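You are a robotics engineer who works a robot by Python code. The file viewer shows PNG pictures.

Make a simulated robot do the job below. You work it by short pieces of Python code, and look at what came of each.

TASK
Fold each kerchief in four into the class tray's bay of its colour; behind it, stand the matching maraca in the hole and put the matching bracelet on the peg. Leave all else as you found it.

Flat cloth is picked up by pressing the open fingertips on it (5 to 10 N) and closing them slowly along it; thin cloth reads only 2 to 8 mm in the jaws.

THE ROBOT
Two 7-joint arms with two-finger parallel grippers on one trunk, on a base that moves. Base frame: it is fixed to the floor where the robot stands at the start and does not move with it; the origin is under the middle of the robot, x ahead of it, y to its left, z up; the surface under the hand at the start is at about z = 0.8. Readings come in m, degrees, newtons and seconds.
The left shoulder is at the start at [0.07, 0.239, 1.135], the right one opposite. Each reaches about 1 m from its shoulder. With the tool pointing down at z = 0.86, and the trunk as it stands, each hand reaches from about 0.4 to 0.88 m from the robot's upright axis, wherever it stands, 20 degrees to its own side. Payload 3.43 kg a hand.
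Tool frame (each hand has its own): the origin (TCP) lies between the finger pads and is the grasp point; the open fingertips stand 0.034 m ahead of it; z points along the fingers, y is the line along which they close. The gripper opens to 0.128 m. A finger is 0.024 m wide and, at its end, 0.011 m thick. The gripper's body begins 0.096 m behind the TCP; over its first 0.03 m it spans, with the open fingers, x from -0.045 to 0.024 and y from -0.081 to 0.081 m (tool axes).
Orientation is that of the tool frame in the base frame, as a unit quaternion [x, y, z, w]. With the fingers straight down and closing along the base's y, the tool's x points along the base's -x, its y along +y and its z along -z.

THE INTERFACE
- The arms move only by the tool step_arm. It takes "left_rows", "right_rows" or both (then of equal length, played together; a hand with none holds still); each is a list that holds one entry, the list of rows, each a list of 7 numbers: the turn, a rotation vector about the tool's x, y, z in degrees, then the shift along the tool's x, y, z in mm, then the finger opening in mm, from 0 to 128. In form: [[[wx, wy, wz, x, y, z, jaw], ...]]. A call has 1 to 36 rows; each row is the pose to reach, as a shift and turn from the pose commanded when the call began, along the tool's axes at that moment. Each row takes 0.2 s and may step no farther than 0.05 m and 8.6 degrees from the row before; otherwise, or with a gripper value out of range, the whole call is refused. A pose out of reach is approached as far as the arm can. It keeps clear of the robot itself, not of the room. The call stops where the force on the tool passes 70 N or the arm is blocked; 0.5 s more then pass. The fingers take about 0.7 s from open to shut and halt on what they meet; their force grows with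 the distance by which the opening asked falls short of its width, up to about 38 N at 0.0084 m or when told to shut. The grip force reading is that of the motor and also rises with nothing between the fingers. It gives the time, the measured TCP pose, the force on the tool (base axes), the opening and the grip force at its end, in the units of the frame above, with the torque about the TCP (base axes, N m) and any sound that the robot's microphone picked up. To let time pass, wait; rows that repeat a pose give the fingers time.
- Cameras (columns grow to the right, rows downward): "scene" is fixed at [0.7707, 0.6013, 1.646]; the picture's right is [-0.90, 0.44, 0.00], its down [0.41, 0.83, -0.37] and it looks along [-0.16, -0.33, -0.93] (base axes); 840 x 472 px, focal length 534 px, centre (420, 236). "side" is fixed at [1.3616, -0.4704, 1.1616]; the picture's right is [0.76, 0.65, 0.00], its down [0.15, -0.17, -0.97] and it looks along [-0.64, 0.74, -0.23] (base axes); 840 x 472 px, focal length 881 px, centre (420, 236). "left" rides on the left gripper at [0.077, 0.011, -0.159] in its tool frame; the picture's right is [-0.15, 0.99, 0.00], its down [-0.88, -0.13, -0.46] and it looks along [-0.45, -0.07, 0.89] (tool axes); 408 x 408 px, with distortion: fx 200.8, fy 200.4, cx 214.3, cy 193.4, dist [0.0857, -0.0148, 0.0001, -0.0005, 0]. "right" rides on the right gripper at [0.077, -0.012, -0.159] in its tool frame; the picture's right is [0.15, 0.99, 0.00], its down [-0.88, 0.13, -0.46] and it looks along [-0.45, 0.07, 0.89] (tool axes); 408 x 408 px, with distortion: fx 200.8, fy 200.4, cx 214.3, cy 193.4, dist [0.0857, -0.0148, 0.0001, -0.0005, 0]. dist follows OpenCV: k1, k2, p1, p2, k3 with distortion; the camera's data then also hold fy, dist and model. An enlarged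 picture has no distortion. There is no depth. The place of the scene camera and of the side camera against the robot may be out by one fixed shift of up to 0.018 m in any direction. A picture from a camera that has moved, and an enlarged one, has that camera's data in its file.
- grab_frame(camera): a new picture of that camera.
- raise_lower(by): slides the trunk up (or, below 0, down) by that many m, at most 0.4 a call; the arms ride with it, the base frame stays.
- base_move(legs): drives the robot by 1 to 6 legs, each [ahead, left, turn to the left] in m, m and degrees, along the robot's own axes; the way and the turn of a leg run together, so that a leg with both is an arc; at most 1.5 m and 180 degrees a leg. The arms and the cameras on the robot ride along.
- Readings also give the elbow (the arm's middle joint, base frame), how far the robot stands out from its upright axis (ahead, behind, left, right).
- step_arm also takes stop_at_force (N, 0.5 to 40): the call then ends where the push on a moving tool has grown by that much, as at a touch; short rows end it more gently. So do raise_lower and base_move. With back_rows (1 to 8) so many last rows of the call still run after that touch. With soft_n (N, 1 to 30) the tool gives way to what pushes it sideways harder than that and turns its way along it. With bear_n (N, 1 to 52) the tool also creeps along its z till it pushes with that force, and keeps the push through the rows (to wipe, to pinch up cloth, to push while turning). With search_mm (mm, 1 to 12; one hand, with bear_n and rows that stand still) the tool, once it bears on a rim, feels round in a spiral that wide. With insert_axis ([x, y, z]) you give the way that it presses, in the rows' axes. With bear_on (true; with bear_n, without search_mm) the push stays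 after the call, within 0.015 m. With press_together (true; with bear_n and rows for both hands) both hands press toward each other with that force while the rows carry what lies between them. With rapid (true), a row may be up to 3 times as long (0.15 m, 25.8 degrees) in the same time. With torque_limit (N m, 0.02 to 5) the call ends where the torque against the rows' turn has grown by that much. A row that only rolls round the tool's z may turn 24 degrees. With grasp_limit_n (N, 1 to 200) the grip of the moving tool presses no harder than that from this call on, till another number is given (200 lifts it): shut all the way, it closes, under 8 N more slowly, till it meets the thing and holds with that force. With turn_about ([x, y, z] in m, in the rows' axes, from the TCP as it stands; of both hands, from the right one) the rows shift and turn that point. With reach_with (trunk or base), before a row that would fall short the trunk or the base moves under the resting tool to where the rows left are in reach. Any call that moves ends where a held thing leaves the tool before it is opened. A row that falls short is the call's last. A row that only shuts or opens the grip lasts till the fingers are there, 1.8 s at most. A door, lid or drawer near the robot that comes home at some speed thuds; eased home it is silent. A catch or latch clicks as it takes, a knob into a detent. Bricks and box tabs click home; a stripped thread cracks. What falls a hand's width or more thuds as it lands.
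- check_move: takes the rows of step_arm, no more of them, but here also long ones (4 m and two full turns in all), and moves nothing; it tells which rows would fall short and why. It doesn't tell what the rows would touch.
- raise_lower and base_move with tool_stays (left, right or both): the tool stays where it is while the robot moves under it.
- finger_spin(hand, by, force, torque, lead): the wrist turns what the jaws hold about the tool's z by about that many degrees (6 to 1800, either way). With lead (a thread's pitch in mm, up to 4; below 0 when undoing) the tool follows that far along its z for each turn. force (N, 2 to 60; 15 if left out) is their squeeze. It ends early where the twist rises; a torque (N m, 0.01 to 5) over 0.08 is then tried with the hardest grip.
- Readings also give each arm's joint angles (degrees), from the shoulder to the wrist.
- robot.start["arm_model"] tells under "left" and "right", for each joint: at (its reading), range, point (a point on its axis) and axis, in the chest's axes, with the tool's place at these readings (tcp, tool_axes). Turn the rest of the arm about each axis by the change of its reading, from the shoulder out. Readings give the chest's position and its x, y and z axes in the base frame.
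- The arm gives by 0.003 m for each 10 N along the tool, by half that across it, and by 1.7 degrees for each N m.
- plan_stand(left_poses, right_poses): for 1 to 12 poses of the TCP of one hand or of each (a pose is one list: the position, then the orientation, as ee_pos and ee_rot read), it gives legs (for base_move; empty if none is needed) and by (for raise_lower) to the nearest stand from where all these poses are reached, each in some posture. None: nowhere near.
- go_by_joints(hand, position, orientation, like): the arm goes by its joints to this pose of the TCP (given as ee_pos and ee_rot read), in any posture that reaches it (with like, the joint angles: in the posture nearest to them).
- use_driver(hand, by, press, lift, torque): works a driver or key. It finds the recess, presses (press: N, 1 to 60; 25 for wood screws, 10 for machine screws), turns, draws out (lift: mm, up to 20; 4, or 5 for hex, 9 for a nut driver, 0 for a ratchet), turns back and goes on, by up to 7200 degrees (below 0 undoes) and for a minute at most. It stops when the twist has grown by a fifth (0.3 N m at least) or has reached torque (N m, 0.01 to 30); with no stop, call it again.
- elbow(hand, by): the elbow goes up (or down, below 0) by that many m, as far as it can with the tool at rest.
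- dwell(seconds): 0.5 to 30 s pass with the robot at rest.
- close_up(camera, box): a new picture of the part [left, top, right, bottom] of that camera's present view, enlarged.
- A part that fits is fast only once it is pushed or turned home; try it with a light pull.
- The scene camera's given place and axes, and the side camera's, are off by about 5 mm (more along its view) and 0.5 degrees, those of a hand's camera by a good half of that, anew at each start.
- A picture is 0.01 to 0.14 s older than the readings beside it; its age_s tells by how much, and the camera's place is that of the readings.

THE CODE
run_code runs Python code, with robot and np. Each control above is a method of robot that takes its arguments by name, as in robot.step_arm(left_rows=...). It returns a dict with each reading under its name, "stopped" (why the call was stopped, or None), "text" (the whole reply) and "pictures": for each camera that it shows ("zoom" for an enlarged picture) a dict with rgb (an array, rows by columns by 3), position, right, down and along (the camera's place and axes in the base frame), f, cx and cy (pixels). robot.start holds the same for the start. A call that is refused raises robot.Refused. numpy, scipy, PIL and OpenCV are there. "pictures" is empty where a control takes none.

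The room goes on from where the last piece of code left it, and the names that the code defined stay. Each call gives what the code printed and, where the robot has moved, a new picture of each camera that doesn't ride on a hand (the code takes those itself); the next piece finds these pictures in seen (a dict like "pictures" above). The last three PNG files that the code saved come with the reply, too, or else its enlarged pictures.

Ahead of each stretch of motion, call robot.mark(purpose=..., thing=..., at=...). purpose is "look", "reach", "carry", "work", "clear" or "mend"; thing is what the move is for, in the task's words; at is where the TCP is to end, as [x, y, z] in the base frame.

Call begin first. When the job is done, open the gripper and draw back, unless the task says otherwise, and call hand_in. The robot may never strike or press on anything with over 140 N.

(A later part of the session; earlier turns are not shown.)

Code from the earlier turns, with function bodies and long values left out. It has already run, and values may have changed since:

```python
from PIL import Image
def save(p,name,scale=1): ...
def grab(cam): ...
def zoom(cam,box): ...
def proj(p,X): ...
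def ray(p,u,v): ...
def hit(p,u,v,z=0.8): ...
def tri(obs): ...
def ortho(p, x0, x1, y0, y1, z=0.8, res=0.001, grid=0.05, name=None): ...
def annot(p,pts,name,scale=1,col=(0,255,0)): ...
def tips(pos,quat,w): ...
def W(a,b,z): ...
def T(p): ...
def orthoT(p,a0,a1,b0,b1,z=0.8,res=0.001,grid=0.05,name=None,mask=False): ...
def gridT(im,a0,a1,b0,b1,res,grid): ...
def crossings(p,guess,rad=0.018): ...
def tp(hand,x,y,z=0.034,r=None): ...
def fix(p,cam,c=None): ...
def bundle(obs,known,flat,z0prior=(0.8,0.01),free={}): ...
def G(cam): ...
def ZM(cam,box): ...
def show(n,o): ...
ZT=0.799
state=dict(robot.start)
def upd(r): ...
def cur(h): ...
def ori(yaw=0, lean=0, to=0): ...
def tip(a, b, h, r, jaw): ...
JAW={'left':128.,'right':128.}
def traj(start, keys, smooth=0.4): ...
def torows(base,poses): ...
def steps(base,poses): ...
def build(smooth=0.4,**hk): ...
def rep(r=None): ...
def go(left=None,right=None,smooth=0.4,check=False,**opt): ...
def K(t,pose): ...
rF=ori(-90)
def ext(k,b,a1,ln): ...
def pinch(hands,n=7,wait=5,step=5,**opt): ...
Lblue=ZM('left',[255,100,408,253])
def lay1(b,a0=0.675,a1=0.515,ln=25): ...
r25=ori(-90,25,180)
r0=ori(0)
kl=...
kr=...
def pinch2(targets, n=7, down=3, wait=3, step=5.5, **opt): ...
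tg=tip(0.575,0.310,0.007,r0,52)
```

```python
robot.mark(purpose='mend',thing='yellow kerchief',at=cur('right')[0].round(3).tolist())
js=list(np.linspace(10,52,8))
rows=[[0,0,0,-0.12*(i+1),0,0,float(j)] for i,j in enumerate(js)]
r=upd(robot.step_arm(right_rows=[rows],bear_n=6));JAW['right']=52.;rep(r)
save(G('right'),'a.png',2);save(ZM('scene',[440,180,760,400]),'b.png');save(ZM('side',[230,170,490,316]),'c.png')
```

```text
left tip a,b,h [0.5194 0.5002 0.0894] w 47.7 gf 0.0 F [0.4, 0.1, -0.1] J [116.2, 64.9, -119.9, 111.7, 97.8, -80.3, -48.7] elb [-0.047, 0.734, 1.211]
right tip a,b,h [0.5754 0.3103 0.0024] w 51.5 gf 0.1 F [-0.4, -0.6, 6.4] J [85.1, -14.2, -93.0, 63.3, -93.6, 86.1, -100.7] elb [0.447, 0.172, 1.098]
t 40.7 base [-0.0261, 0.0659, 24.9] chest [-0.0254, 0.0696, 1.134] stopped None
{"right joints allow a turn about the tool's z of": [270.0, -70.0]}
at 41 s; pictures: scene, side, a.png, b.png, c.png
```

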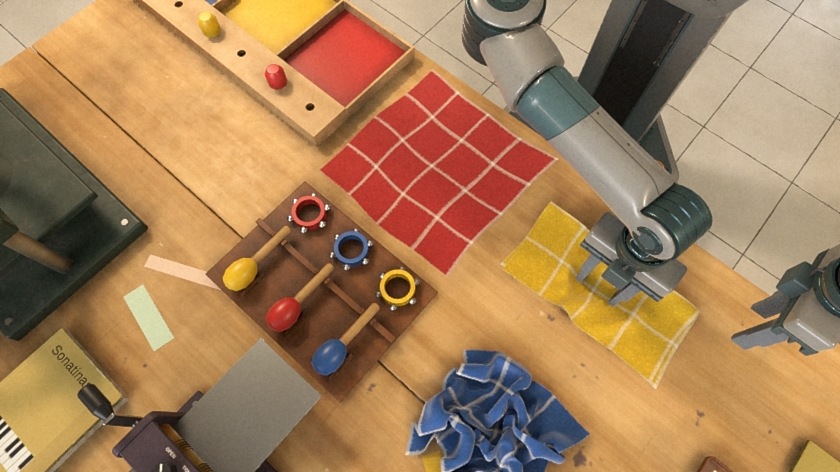

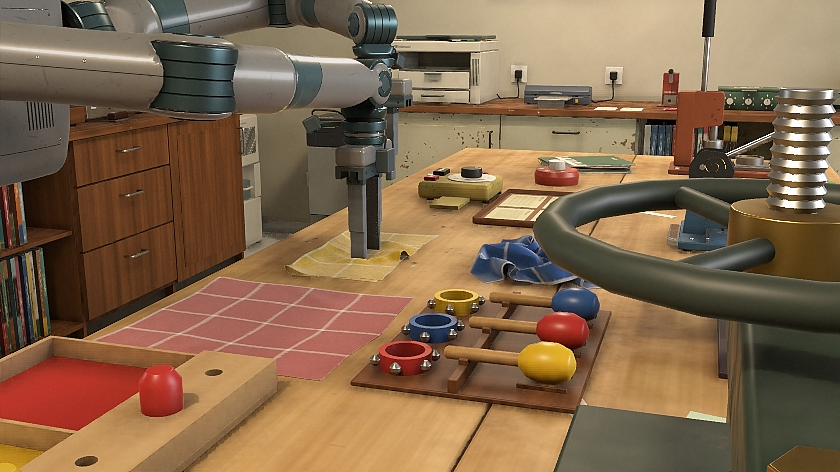

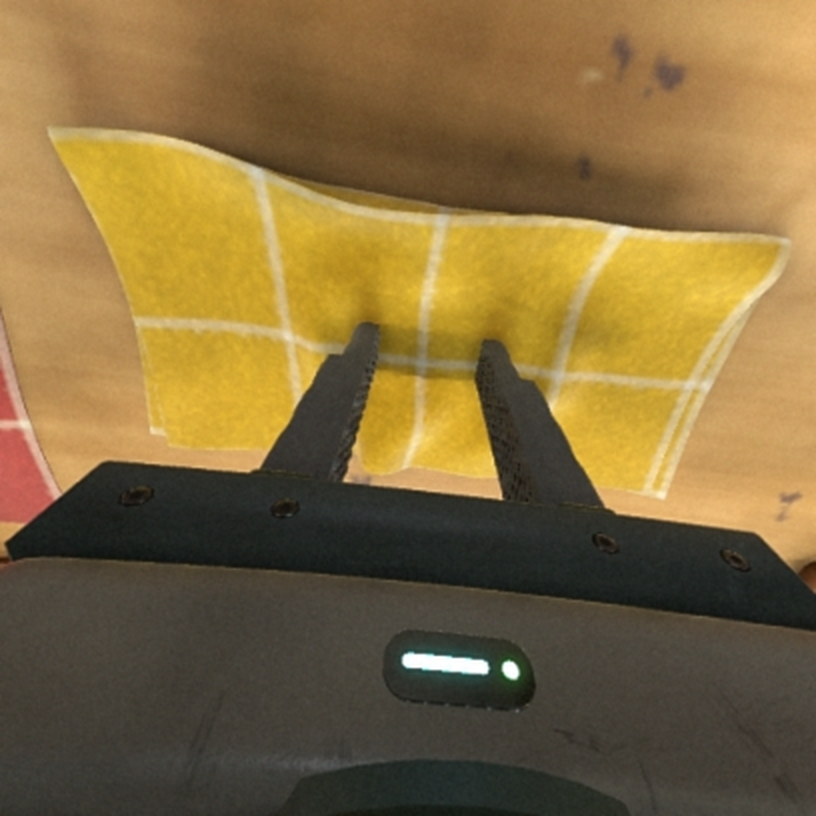

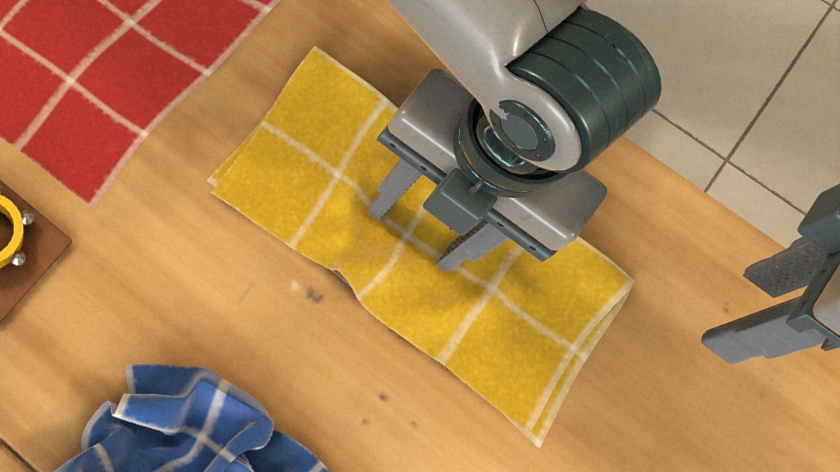

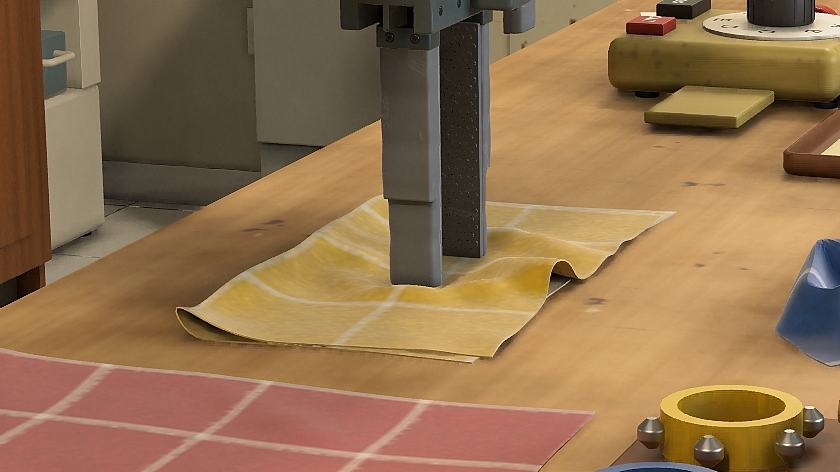

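```python
k=[K(0.4,tip(0.57,0.310,0.028,r0,58)),K(1.0,tip(0.512,0.310,0.028,r0,80)),K(1.4,tip(0.510,0.310,0.007,r0,80))]
robot.mark(purpose='reach',thing='yellow kerchief',at=k[-1][1].round(3).tolist())
r=go(right=k)
save(G('right'),'a.png',2);orthoT(G('right'),0.42,0.72,0.1,0.52,z=ZT+0.006,res=0.0005,name='b.png');save(ZM('side',[230,170,490,316]),'c.png')
```

```text
right rows 9 max step 0.019 m 0.1 deg
left tip a,b,h [0.5195 0.5003 0.0893] w 47.7 gf 0.1 F [0.5, 0.4, 0.3] J [116.3, 64.9, -119.9, 111.8, 97.8, -80.3, -48.7] elb [-0.047, 0.734, 1.211]
right tip a,b,h [0.5101 0.3097 0.004 ] w 80.2 gf 0.0 F [0.0, -0.3, 0.2] J [85.3, -12.2, -93.6, 77.6, -94.2, 86.1, -88.3] elb [0.457, 0.161, 1.099]
t 43.7 base [-0.0261, 0.0659, 24.9] chest [-0.025, 0.0699, 1.134] stopped None
{"right joints allow a turn about the tool's z of": [260.0, -80.0]}
at 44 s; pictures: scene, side, a.png, b.png, c.png
```

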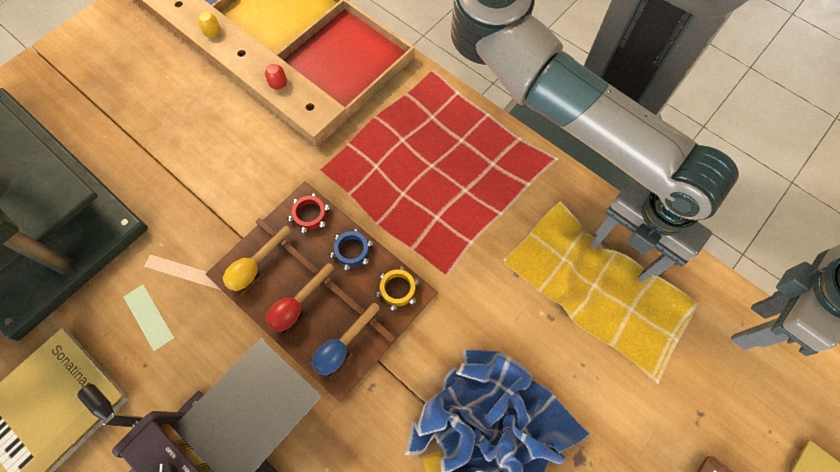

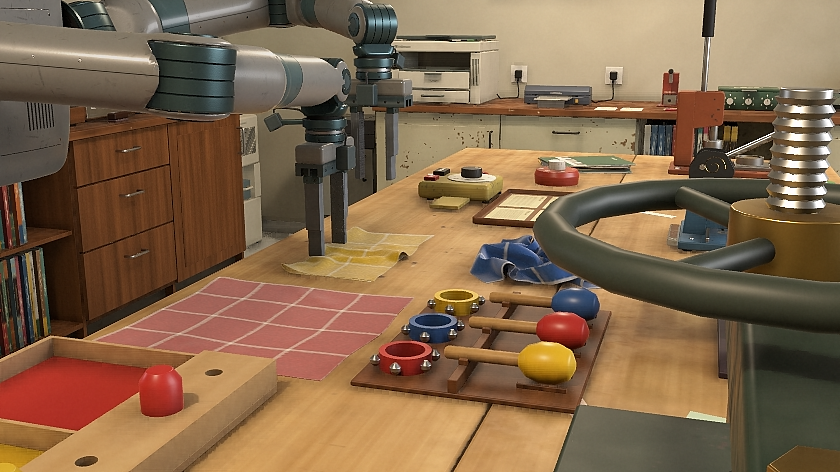

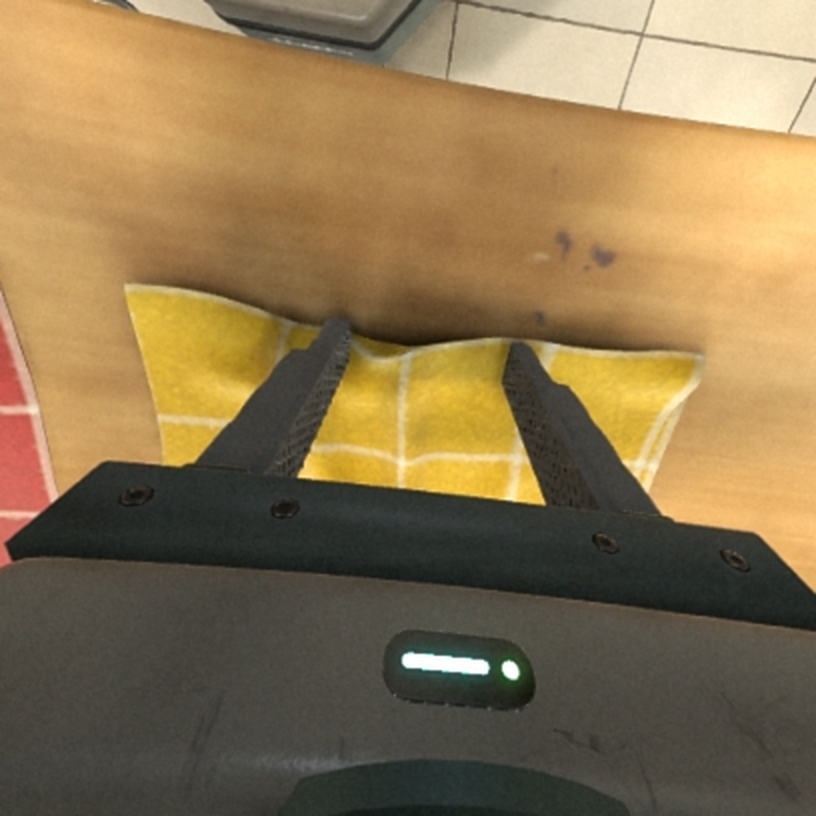

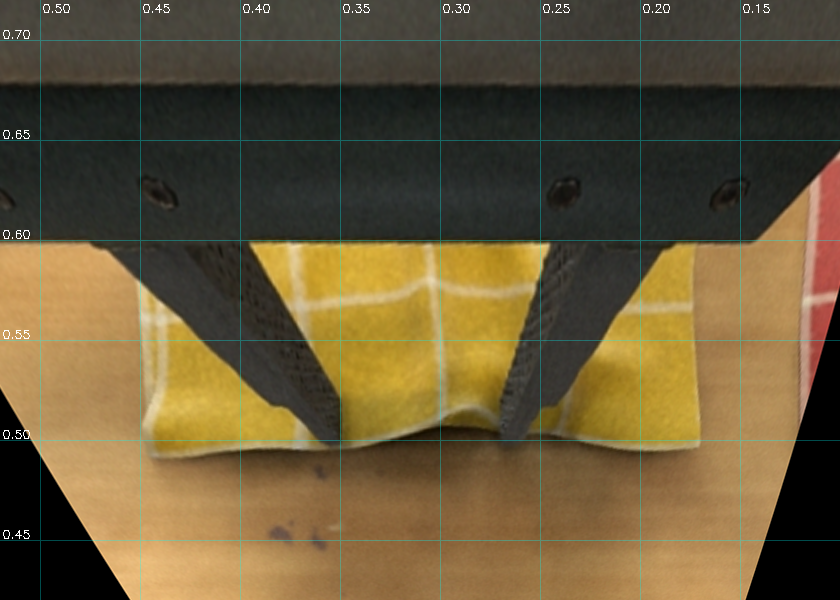

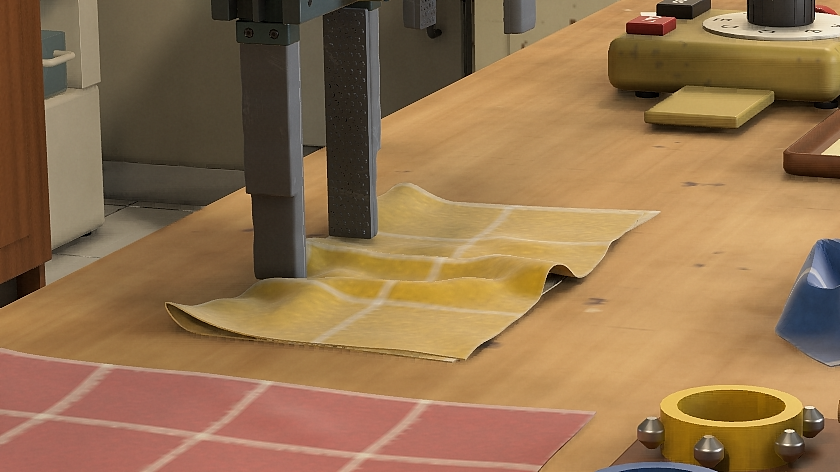

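```python
tg=tip(0.509,0.3075,0.005,r0,80)
robot.mark(purpose='work',thing='yellow kerchief',at=tg[0].round(3).tolist())
r=pinch2({'right':tg},n=6,down=0,wait=4,step=6)
save(G('right'),'a.png',2);save(ZM('scene',[440,180,760,400]),'b.png');save(ZM('side',[230,170,490,316]),'c.png')
```

```text
left tip a,b,h [0.5195 0.5002 0.0893] w 47.7 gf 0.0 F [0.3, 0.4, 0.4] J [116.2, 64.9, -119.9, 111.7, 97.8, -80.3, -48.7] elb [-0.047, 0.734, 1.211]
right tip a,b,h [0.5073 0.3076 0.0024] w 2.7 gf 25.7 F [1.4, 0.8, 5.2] J [85.3, -12.0, -93.9, 78.5, -94.6, 86.1, -87.5] elb [0.458, 0.16, 1.098]
t 50.1 base [-0.0261, 0.066, 24.9] chest [-0.0252, 0.0696, 1.134] stopped None
{"right joints allow a turn about the tool's z of": [260.0, -80.0]}
at 50 s; pictures: scene, side, a.png, b.png, c.png
```

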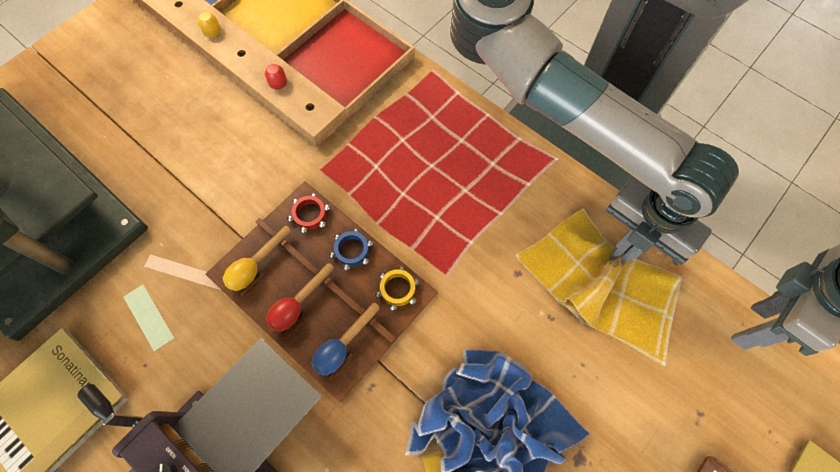

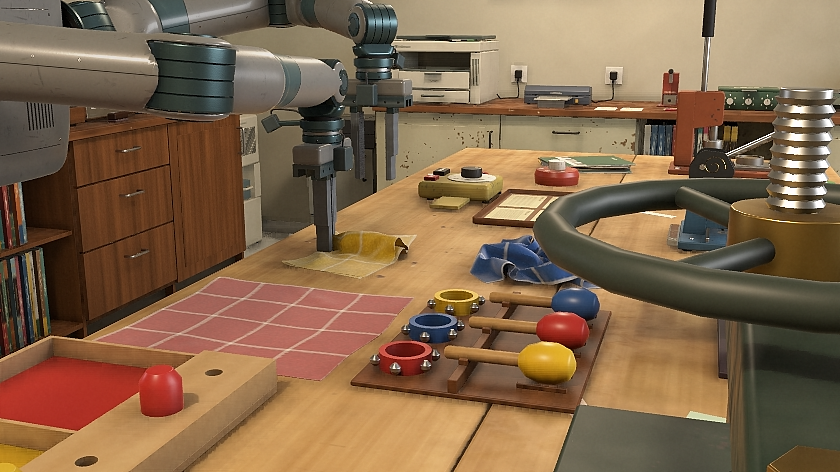

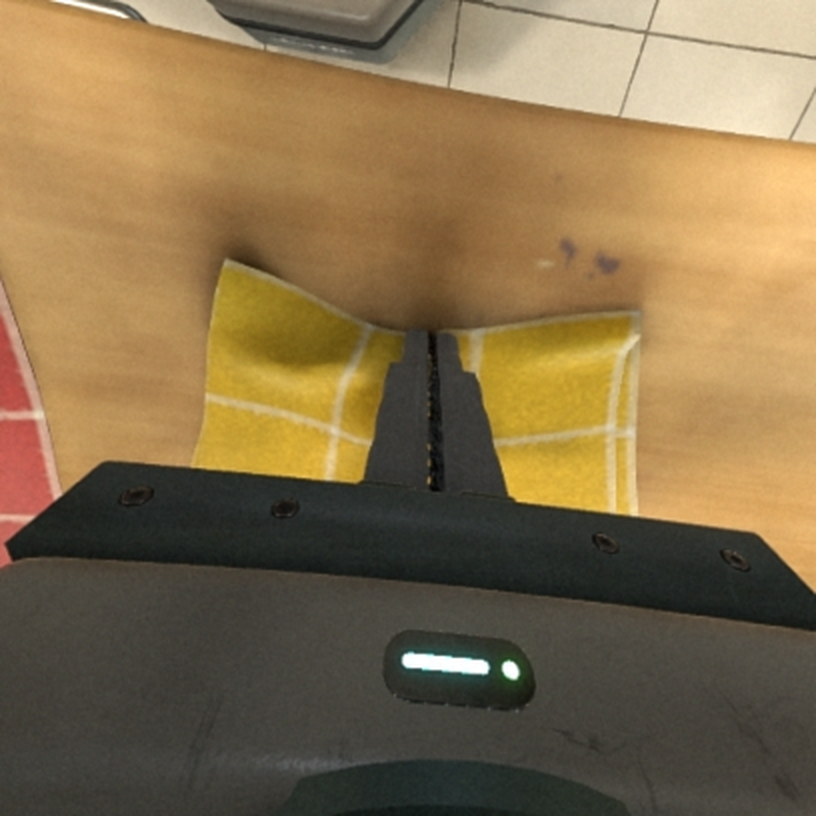

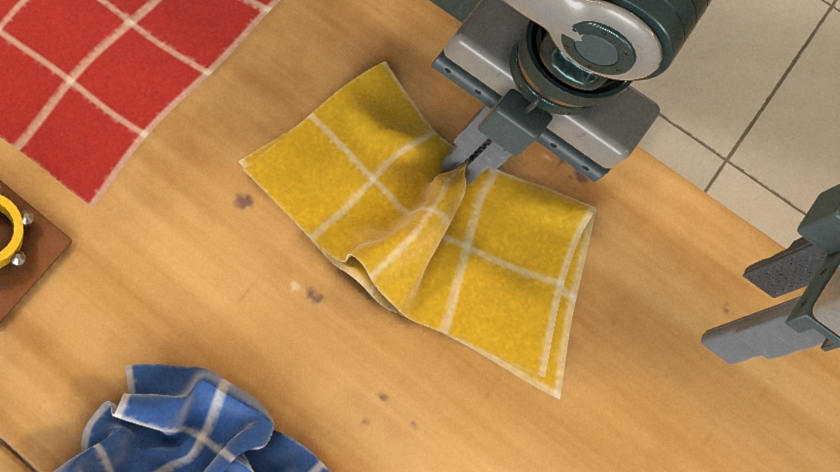

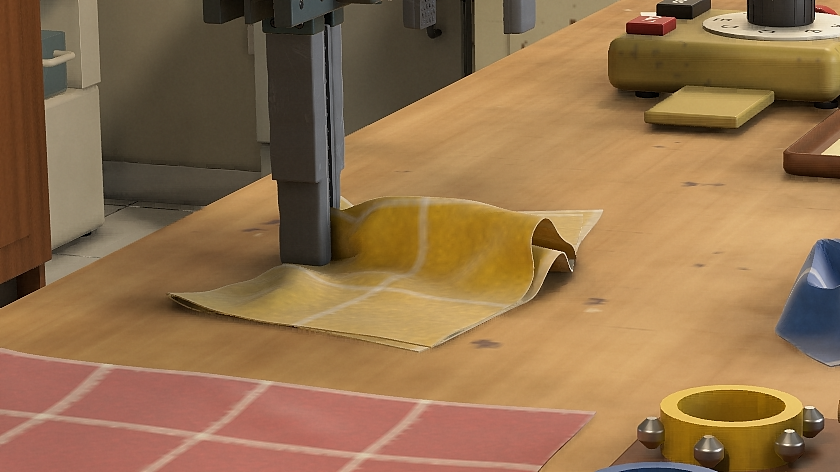

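```python
zs=ZM('scene',[500,215,700,375]); zd=ZM('side',[280,205,440,295])
i1=orthoT(zs,0.46,0.68,0.16,0.46,z=ZT+0.002,res=0.0005,grid=0.02);i2=orthoT(zs,0.46,0.68,0.16,0.46,z=ZT+0.03,res=0.0005,grid=0.02)
Image.fromarray(np.hstack([i1,i2])).save('a.png'); save(zd,'b.png'); save(G('left'),'c.png',2)
```

```text
at 50 s; pictures: a.png, b.png, c.png
```

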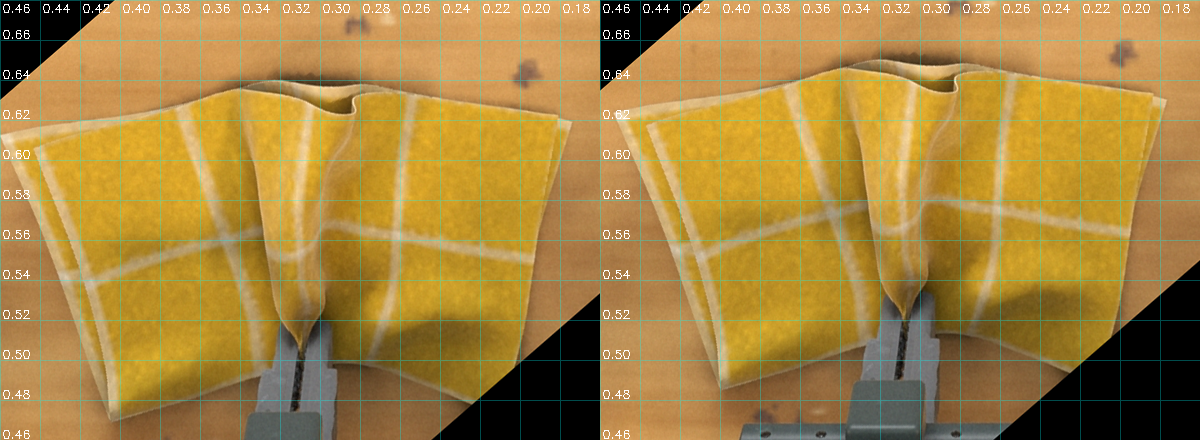

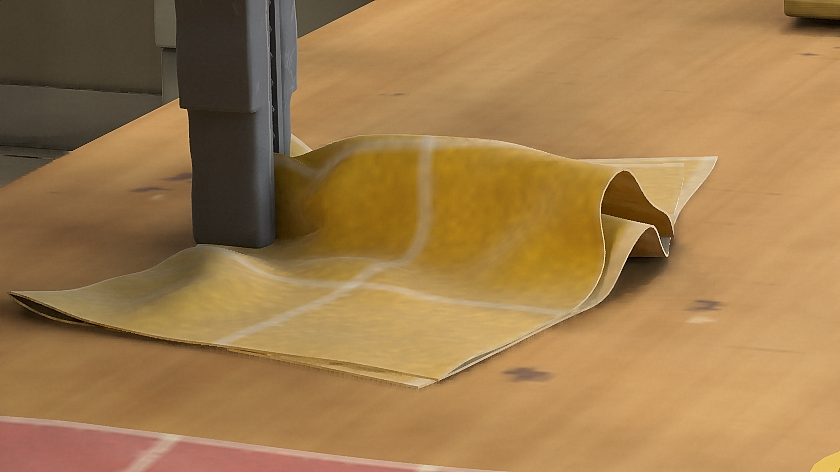

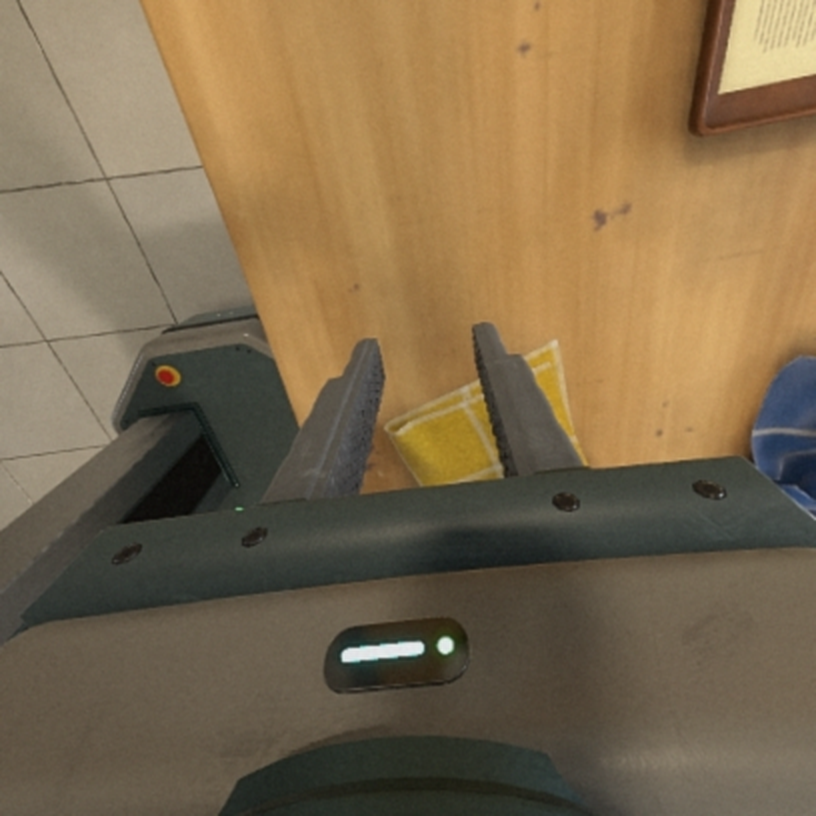

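```python
def cmd(h):
    p,r,_=cur(h);F=np.array(state[h+'_wrist_force']);zt=r.apply([0,0,1]);fz=F@zt
    if fz<-3: p=p-zt*fz*0.0004
    return p,r,JAW[h]
def build(smooth=0.4,**hk):
    kw={};ps={}
    for h,keys in hk.items():
        if keys is None: continue
        b=cmd(h);ps[h]=(b,traj(b,keys,smooth))
    n=max(len(v[1]) for v in ps.values())
    for h,(b,poses) in ps.items():
        poses=poses+[poses[-1]]*(n-len(poses));s=steps(b,poses)
        print(h,'rows',n,'max step %.3f m %.1f deg'%s)
        kw[h+'_rows']=[torows(b,poses)]
    return kw
k=[K(0.2,tip(0.508,0.308,0.009,r0,0)),K(0.8,tip(0.509,0.309,0.016,r0,58)),K(1.4,tip(0.560,0.311,0.018,r0,58)),K(1.7,tip(0.566,0.311,0.007,r0,58))]
robot.mark(purpose='reach',thing='yellow kerchief',at=k[-1][1].round(3).tolist())
r=go(right=k,smooth=0.3)
save(G('right'),'a.png',2);save(ZM('scene',[480,200,720,390]),'b.png');save(ZM('side',[280,205,440,295]),'c.png')
```

```text
right rows 10 max step 0.017 m 0.2 deg
left tip a,b,h [0.5196 0.5004 0.0892] w 47.7 gf 0.1 F [0.7, 0.6, 0.3] J [116.3, 65.0, -119.9, 111.8, 97.8, -80.4, -48.7] elb [-0.048, 0.734, 1.211]
right tip a,b,h [0.566  0.3109 0.0062] w 58.9 gf 0.0 F [-0.4, -0.7, 0.5] J [85.6, -13.8, -93.1, 65.5, -92.9, 86.1, -98.8] elb [0.45, 0.17, 1.101]
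t 53.0 base [-0.0261, 0.0659, 24.9] chest [-0.0248, 0.07, 1.134] stopped None
{"right joints allow a turn about the tool's z of": [270.0, -70.0]}
at 53 s; pictures: scene, side, a.png, b.png, c.png
```

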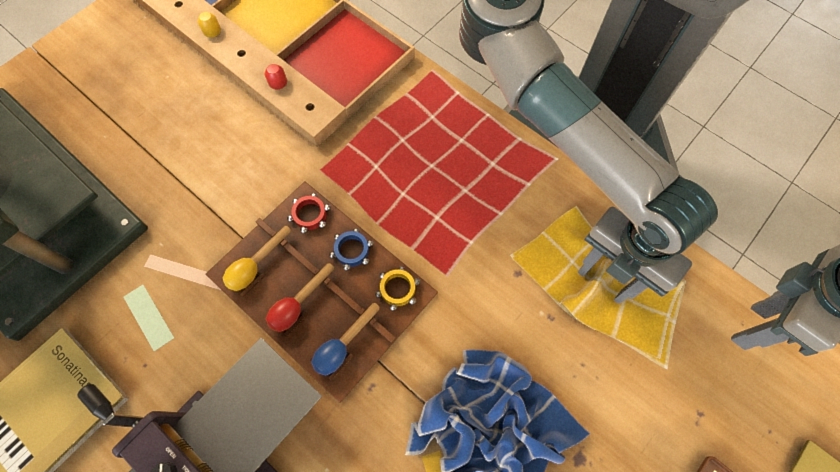

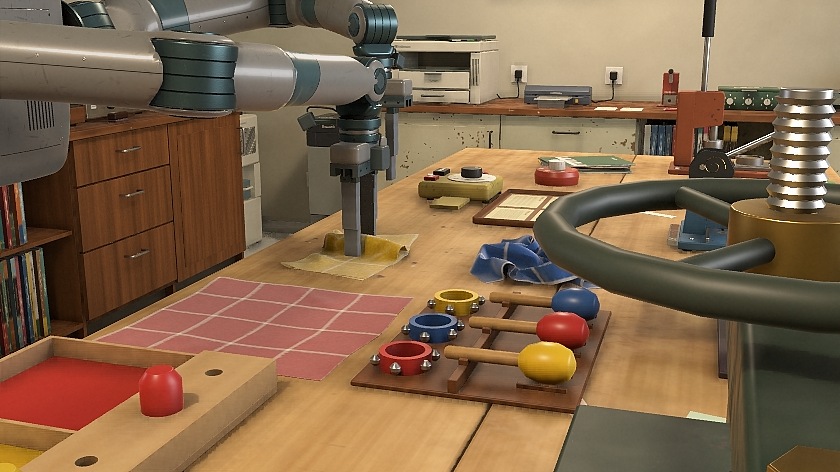

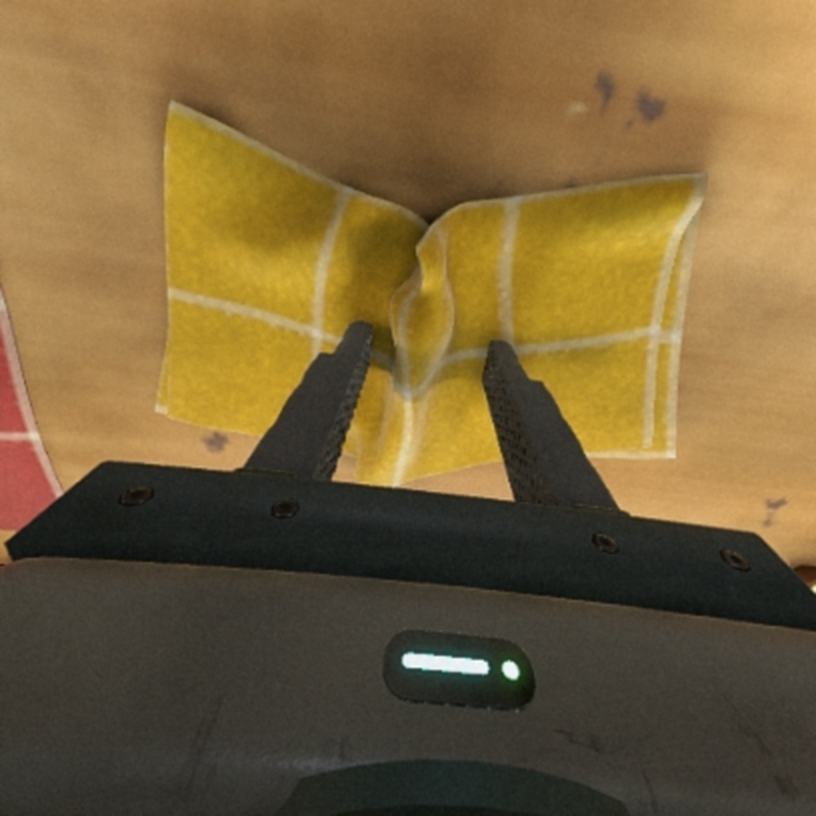

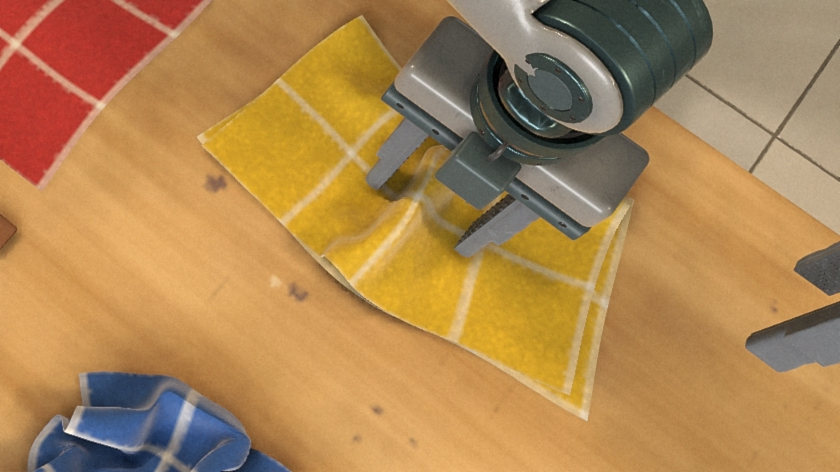

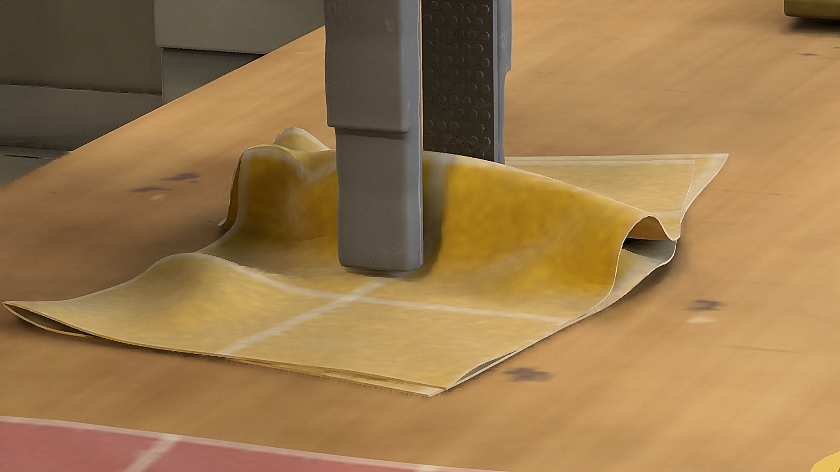

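```python
k=[K(0.3,tip(0.569,0.3095,0.0055,r0,48)),K(1.3,tip(0.5695,0.309,0.005,r0,0)),K(1.5,tip(0.5695,0.309,0.005,r0,0))]
robot.mark(purpose='work',thing='yellow kerchief',at=k[-1][1].round(3).tolist())
r=go(right=k,smooth=0.1)
save(G('right'),'a.png',2);save(ZM('scene',[480,200,720,390]),'b.png');save(ZM('side',[280,205,440,295]),'c.png')
```

```text
right rows 8 max step 0.002 m 0.2 deg
left tip a,b,h [0.5196 0.5004 0.0892] w 47.7 gf 0.0 F [0.6, 0.3, 0.3] J [116.3, 64.9, -119.9, 111.8, 97.8, -80.3, -48.7] elb [-0.048, 0.734, 1.211]
right tip a,b,h [0.5694 0.3092 0.006 ] w 3.0 gf 7.6 F [0.1, 0.3, 0.6] J [85.8, -13.9, -93.3, 65.1, -93.1, 86.3, -99.1] elb [0.449, 0.17, 1.102]
t 60.9 base [-0.0261, 0.0659, 24.9] chest [-0.0249, 0.07, 1.134] stopped None
{"right joints allow a turn about the tool's z of": [270.0, -70.0]}
at 61 s; pictures: scene, side, a.png, b.png, c.png
```

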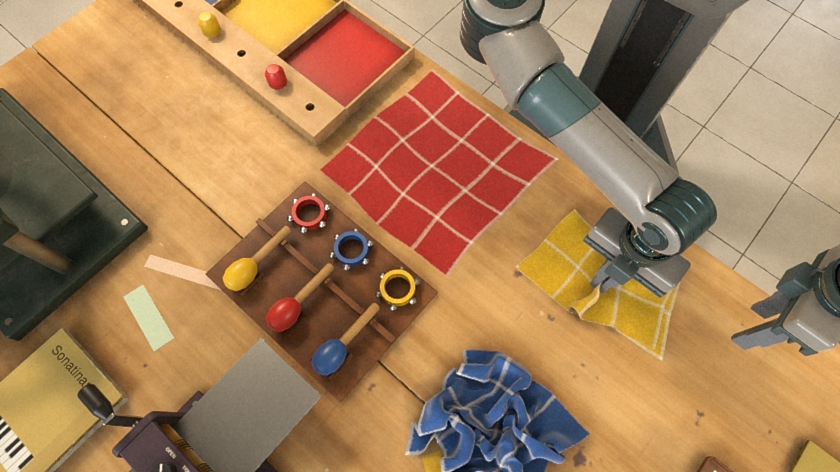

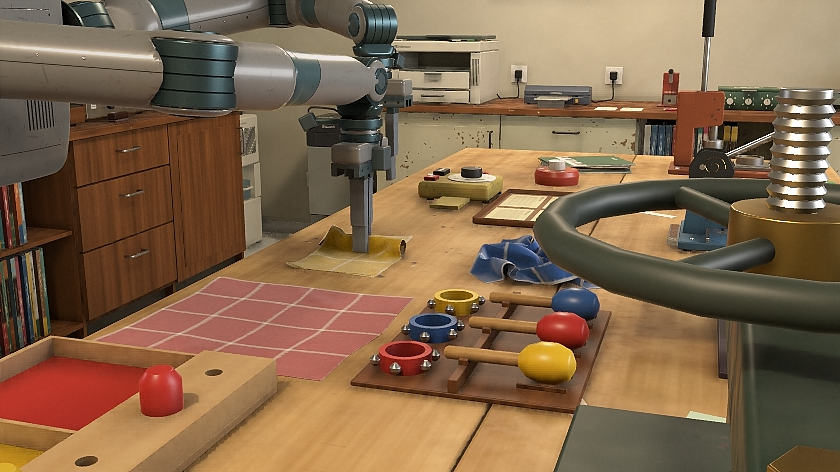

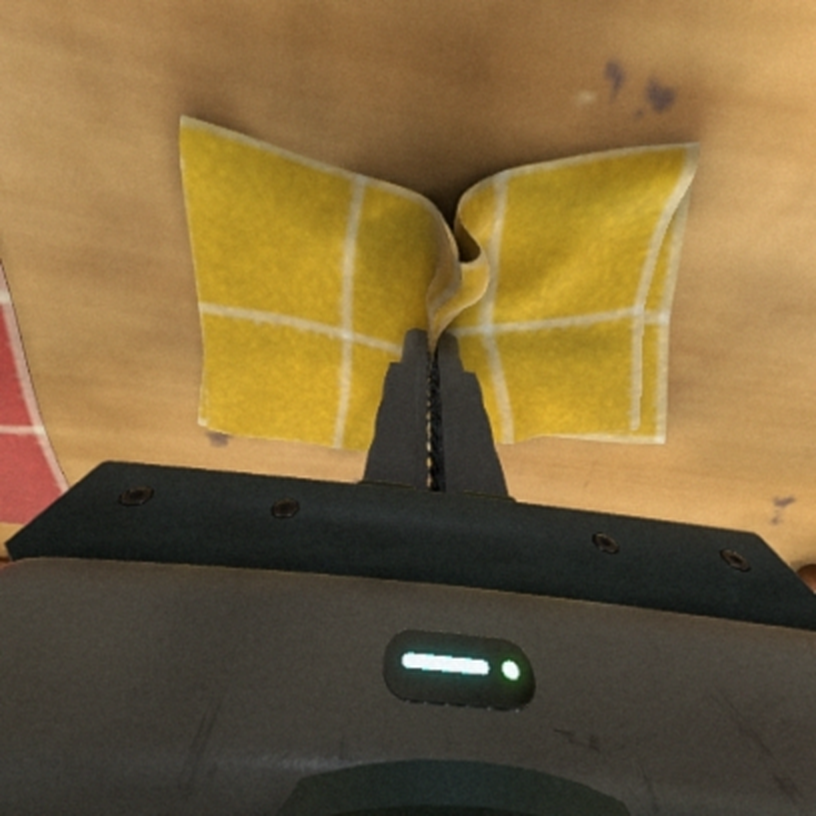

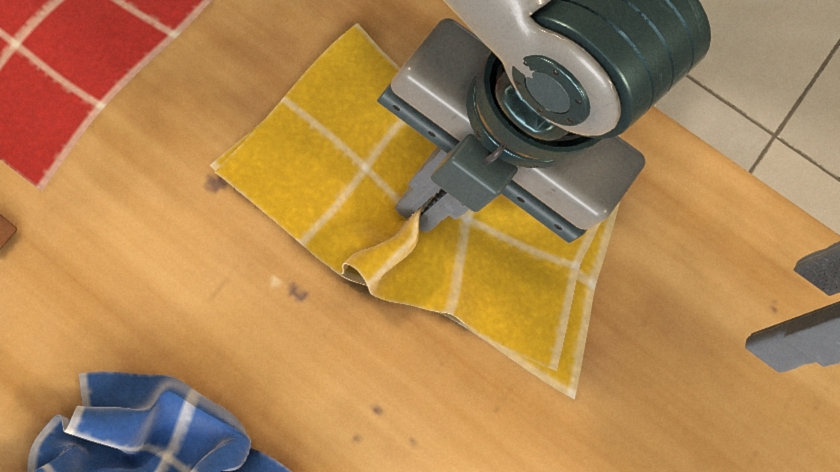

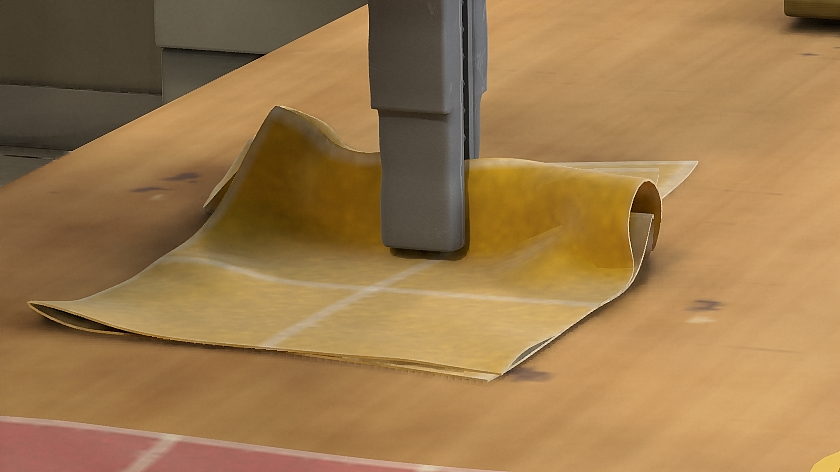

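```python
k=[K(0.4,tip(0.569,0.309,0.03,r0,0)),K(1.2,tip(0.562,0.295,0.15,r0,0)),K(1.7,tip(0.555,0.22,0.175,r0,0))]
robot.mark(purpose='carry',thing='yellow kerchief',at=tip(0.525,-0.55,0.02,r0,0)[0].round(3).tolist())
r=go(right=k)
save(G('right'),'a.png',2);save(ZM('scene',[440,160,680,350]),'b.png');save(ZM('side',[220,120,500,300]),'c.png')
```

```text
right rows 11 max step 0.030 m 0.1 deg
left tip a,b,h [0.5195 0.5005 0.0891] w 47.7 gf 0.0 F [0.3, 0.1, 0.3] J [116.3, 65.0, -119.9, 111.7, 97.8, -80.3, -48.8] elb [-0.048, 0.735, 1.211]
right tip a,b,h [0.5548 0.2202 0.1743] w 3.0 gf 7.9 F [-0.1, 0.2, -0.1] J [98.2, -0.8, -83.5, 83.0, -82.5, 97.1, -93.0] elb [0.504, 0.09, 1.199]
t 63.6 base [-0.0261, 0.066, 24.9] chest [-0.0246, 0.0697, 1.134] stopped None
{"right joints allow a turn about the tool's z of": [270.0, -70.0]}
at 64 s; pictures: scene, side, a.png, b.png, c.png
```

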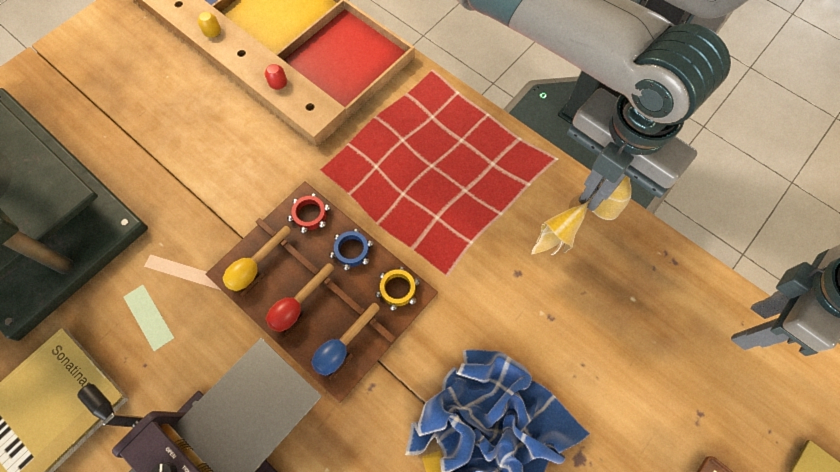

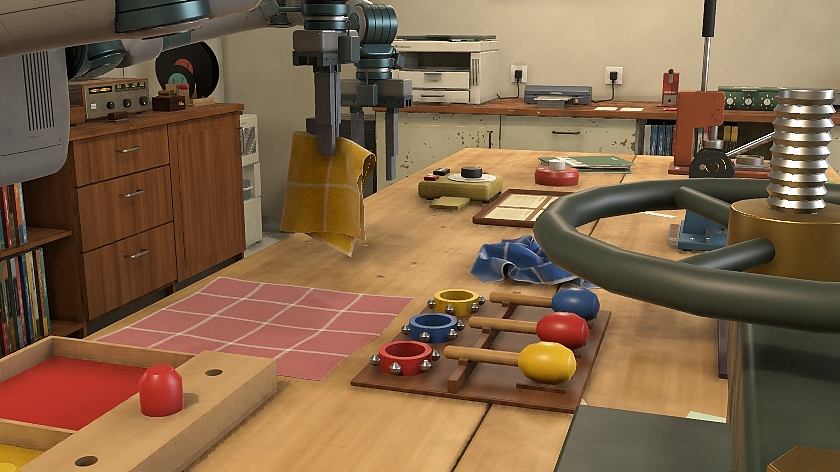

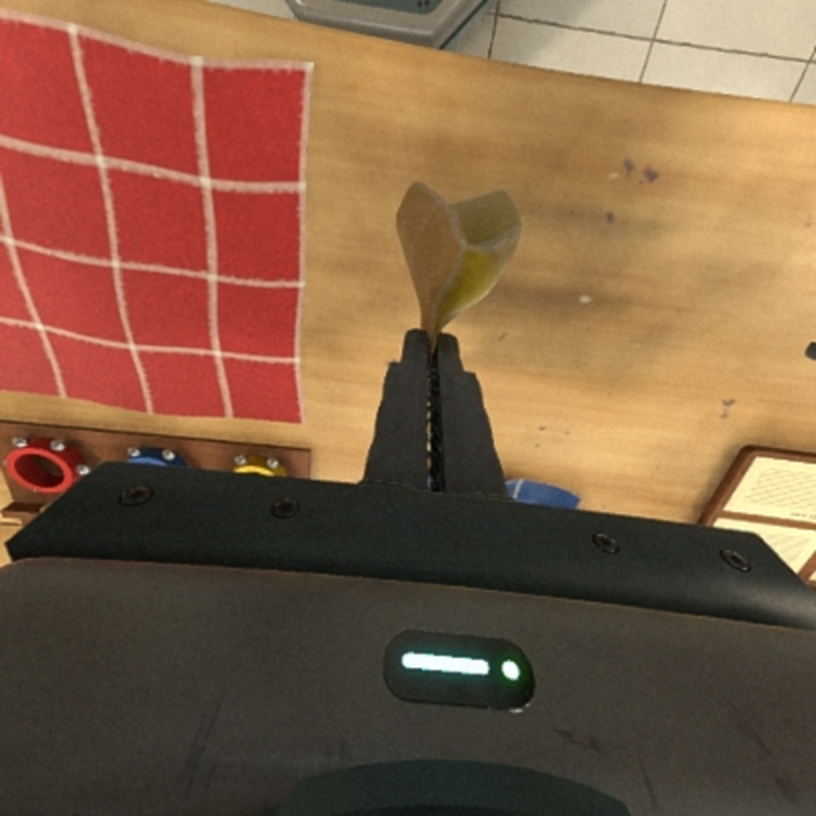

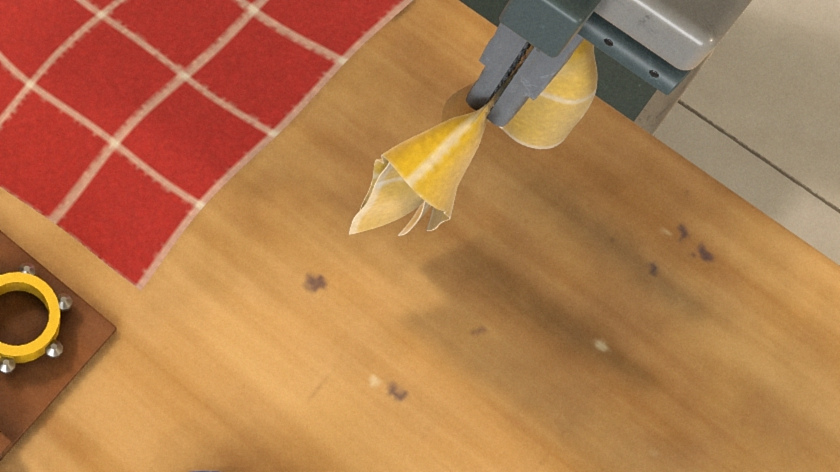

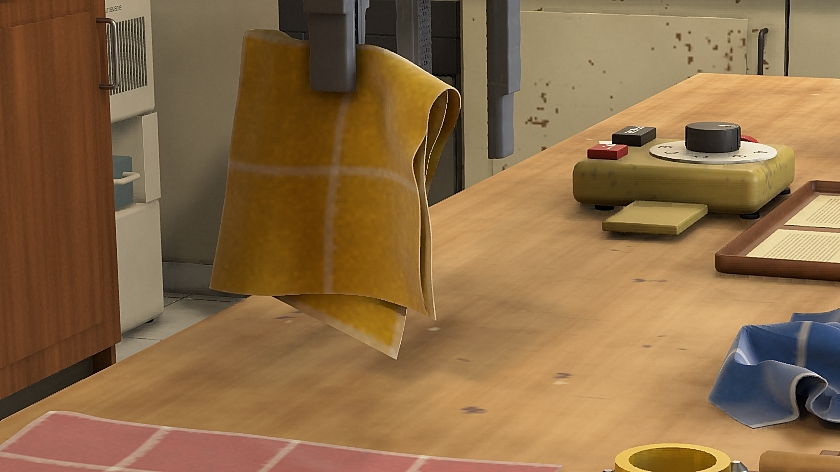

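```python
zs=ZM('scene',[515,165,655,265]); zd=ZM('side',[255,125,405,265]); zr=ZM('right',[170,75,290,195])
save(zs,'a.png',1.3);save(zd,'b.png',1.5);save(zr,'c.png',2)
```

```text
at 64 s; pictures: a.png, b.png, c.png
```

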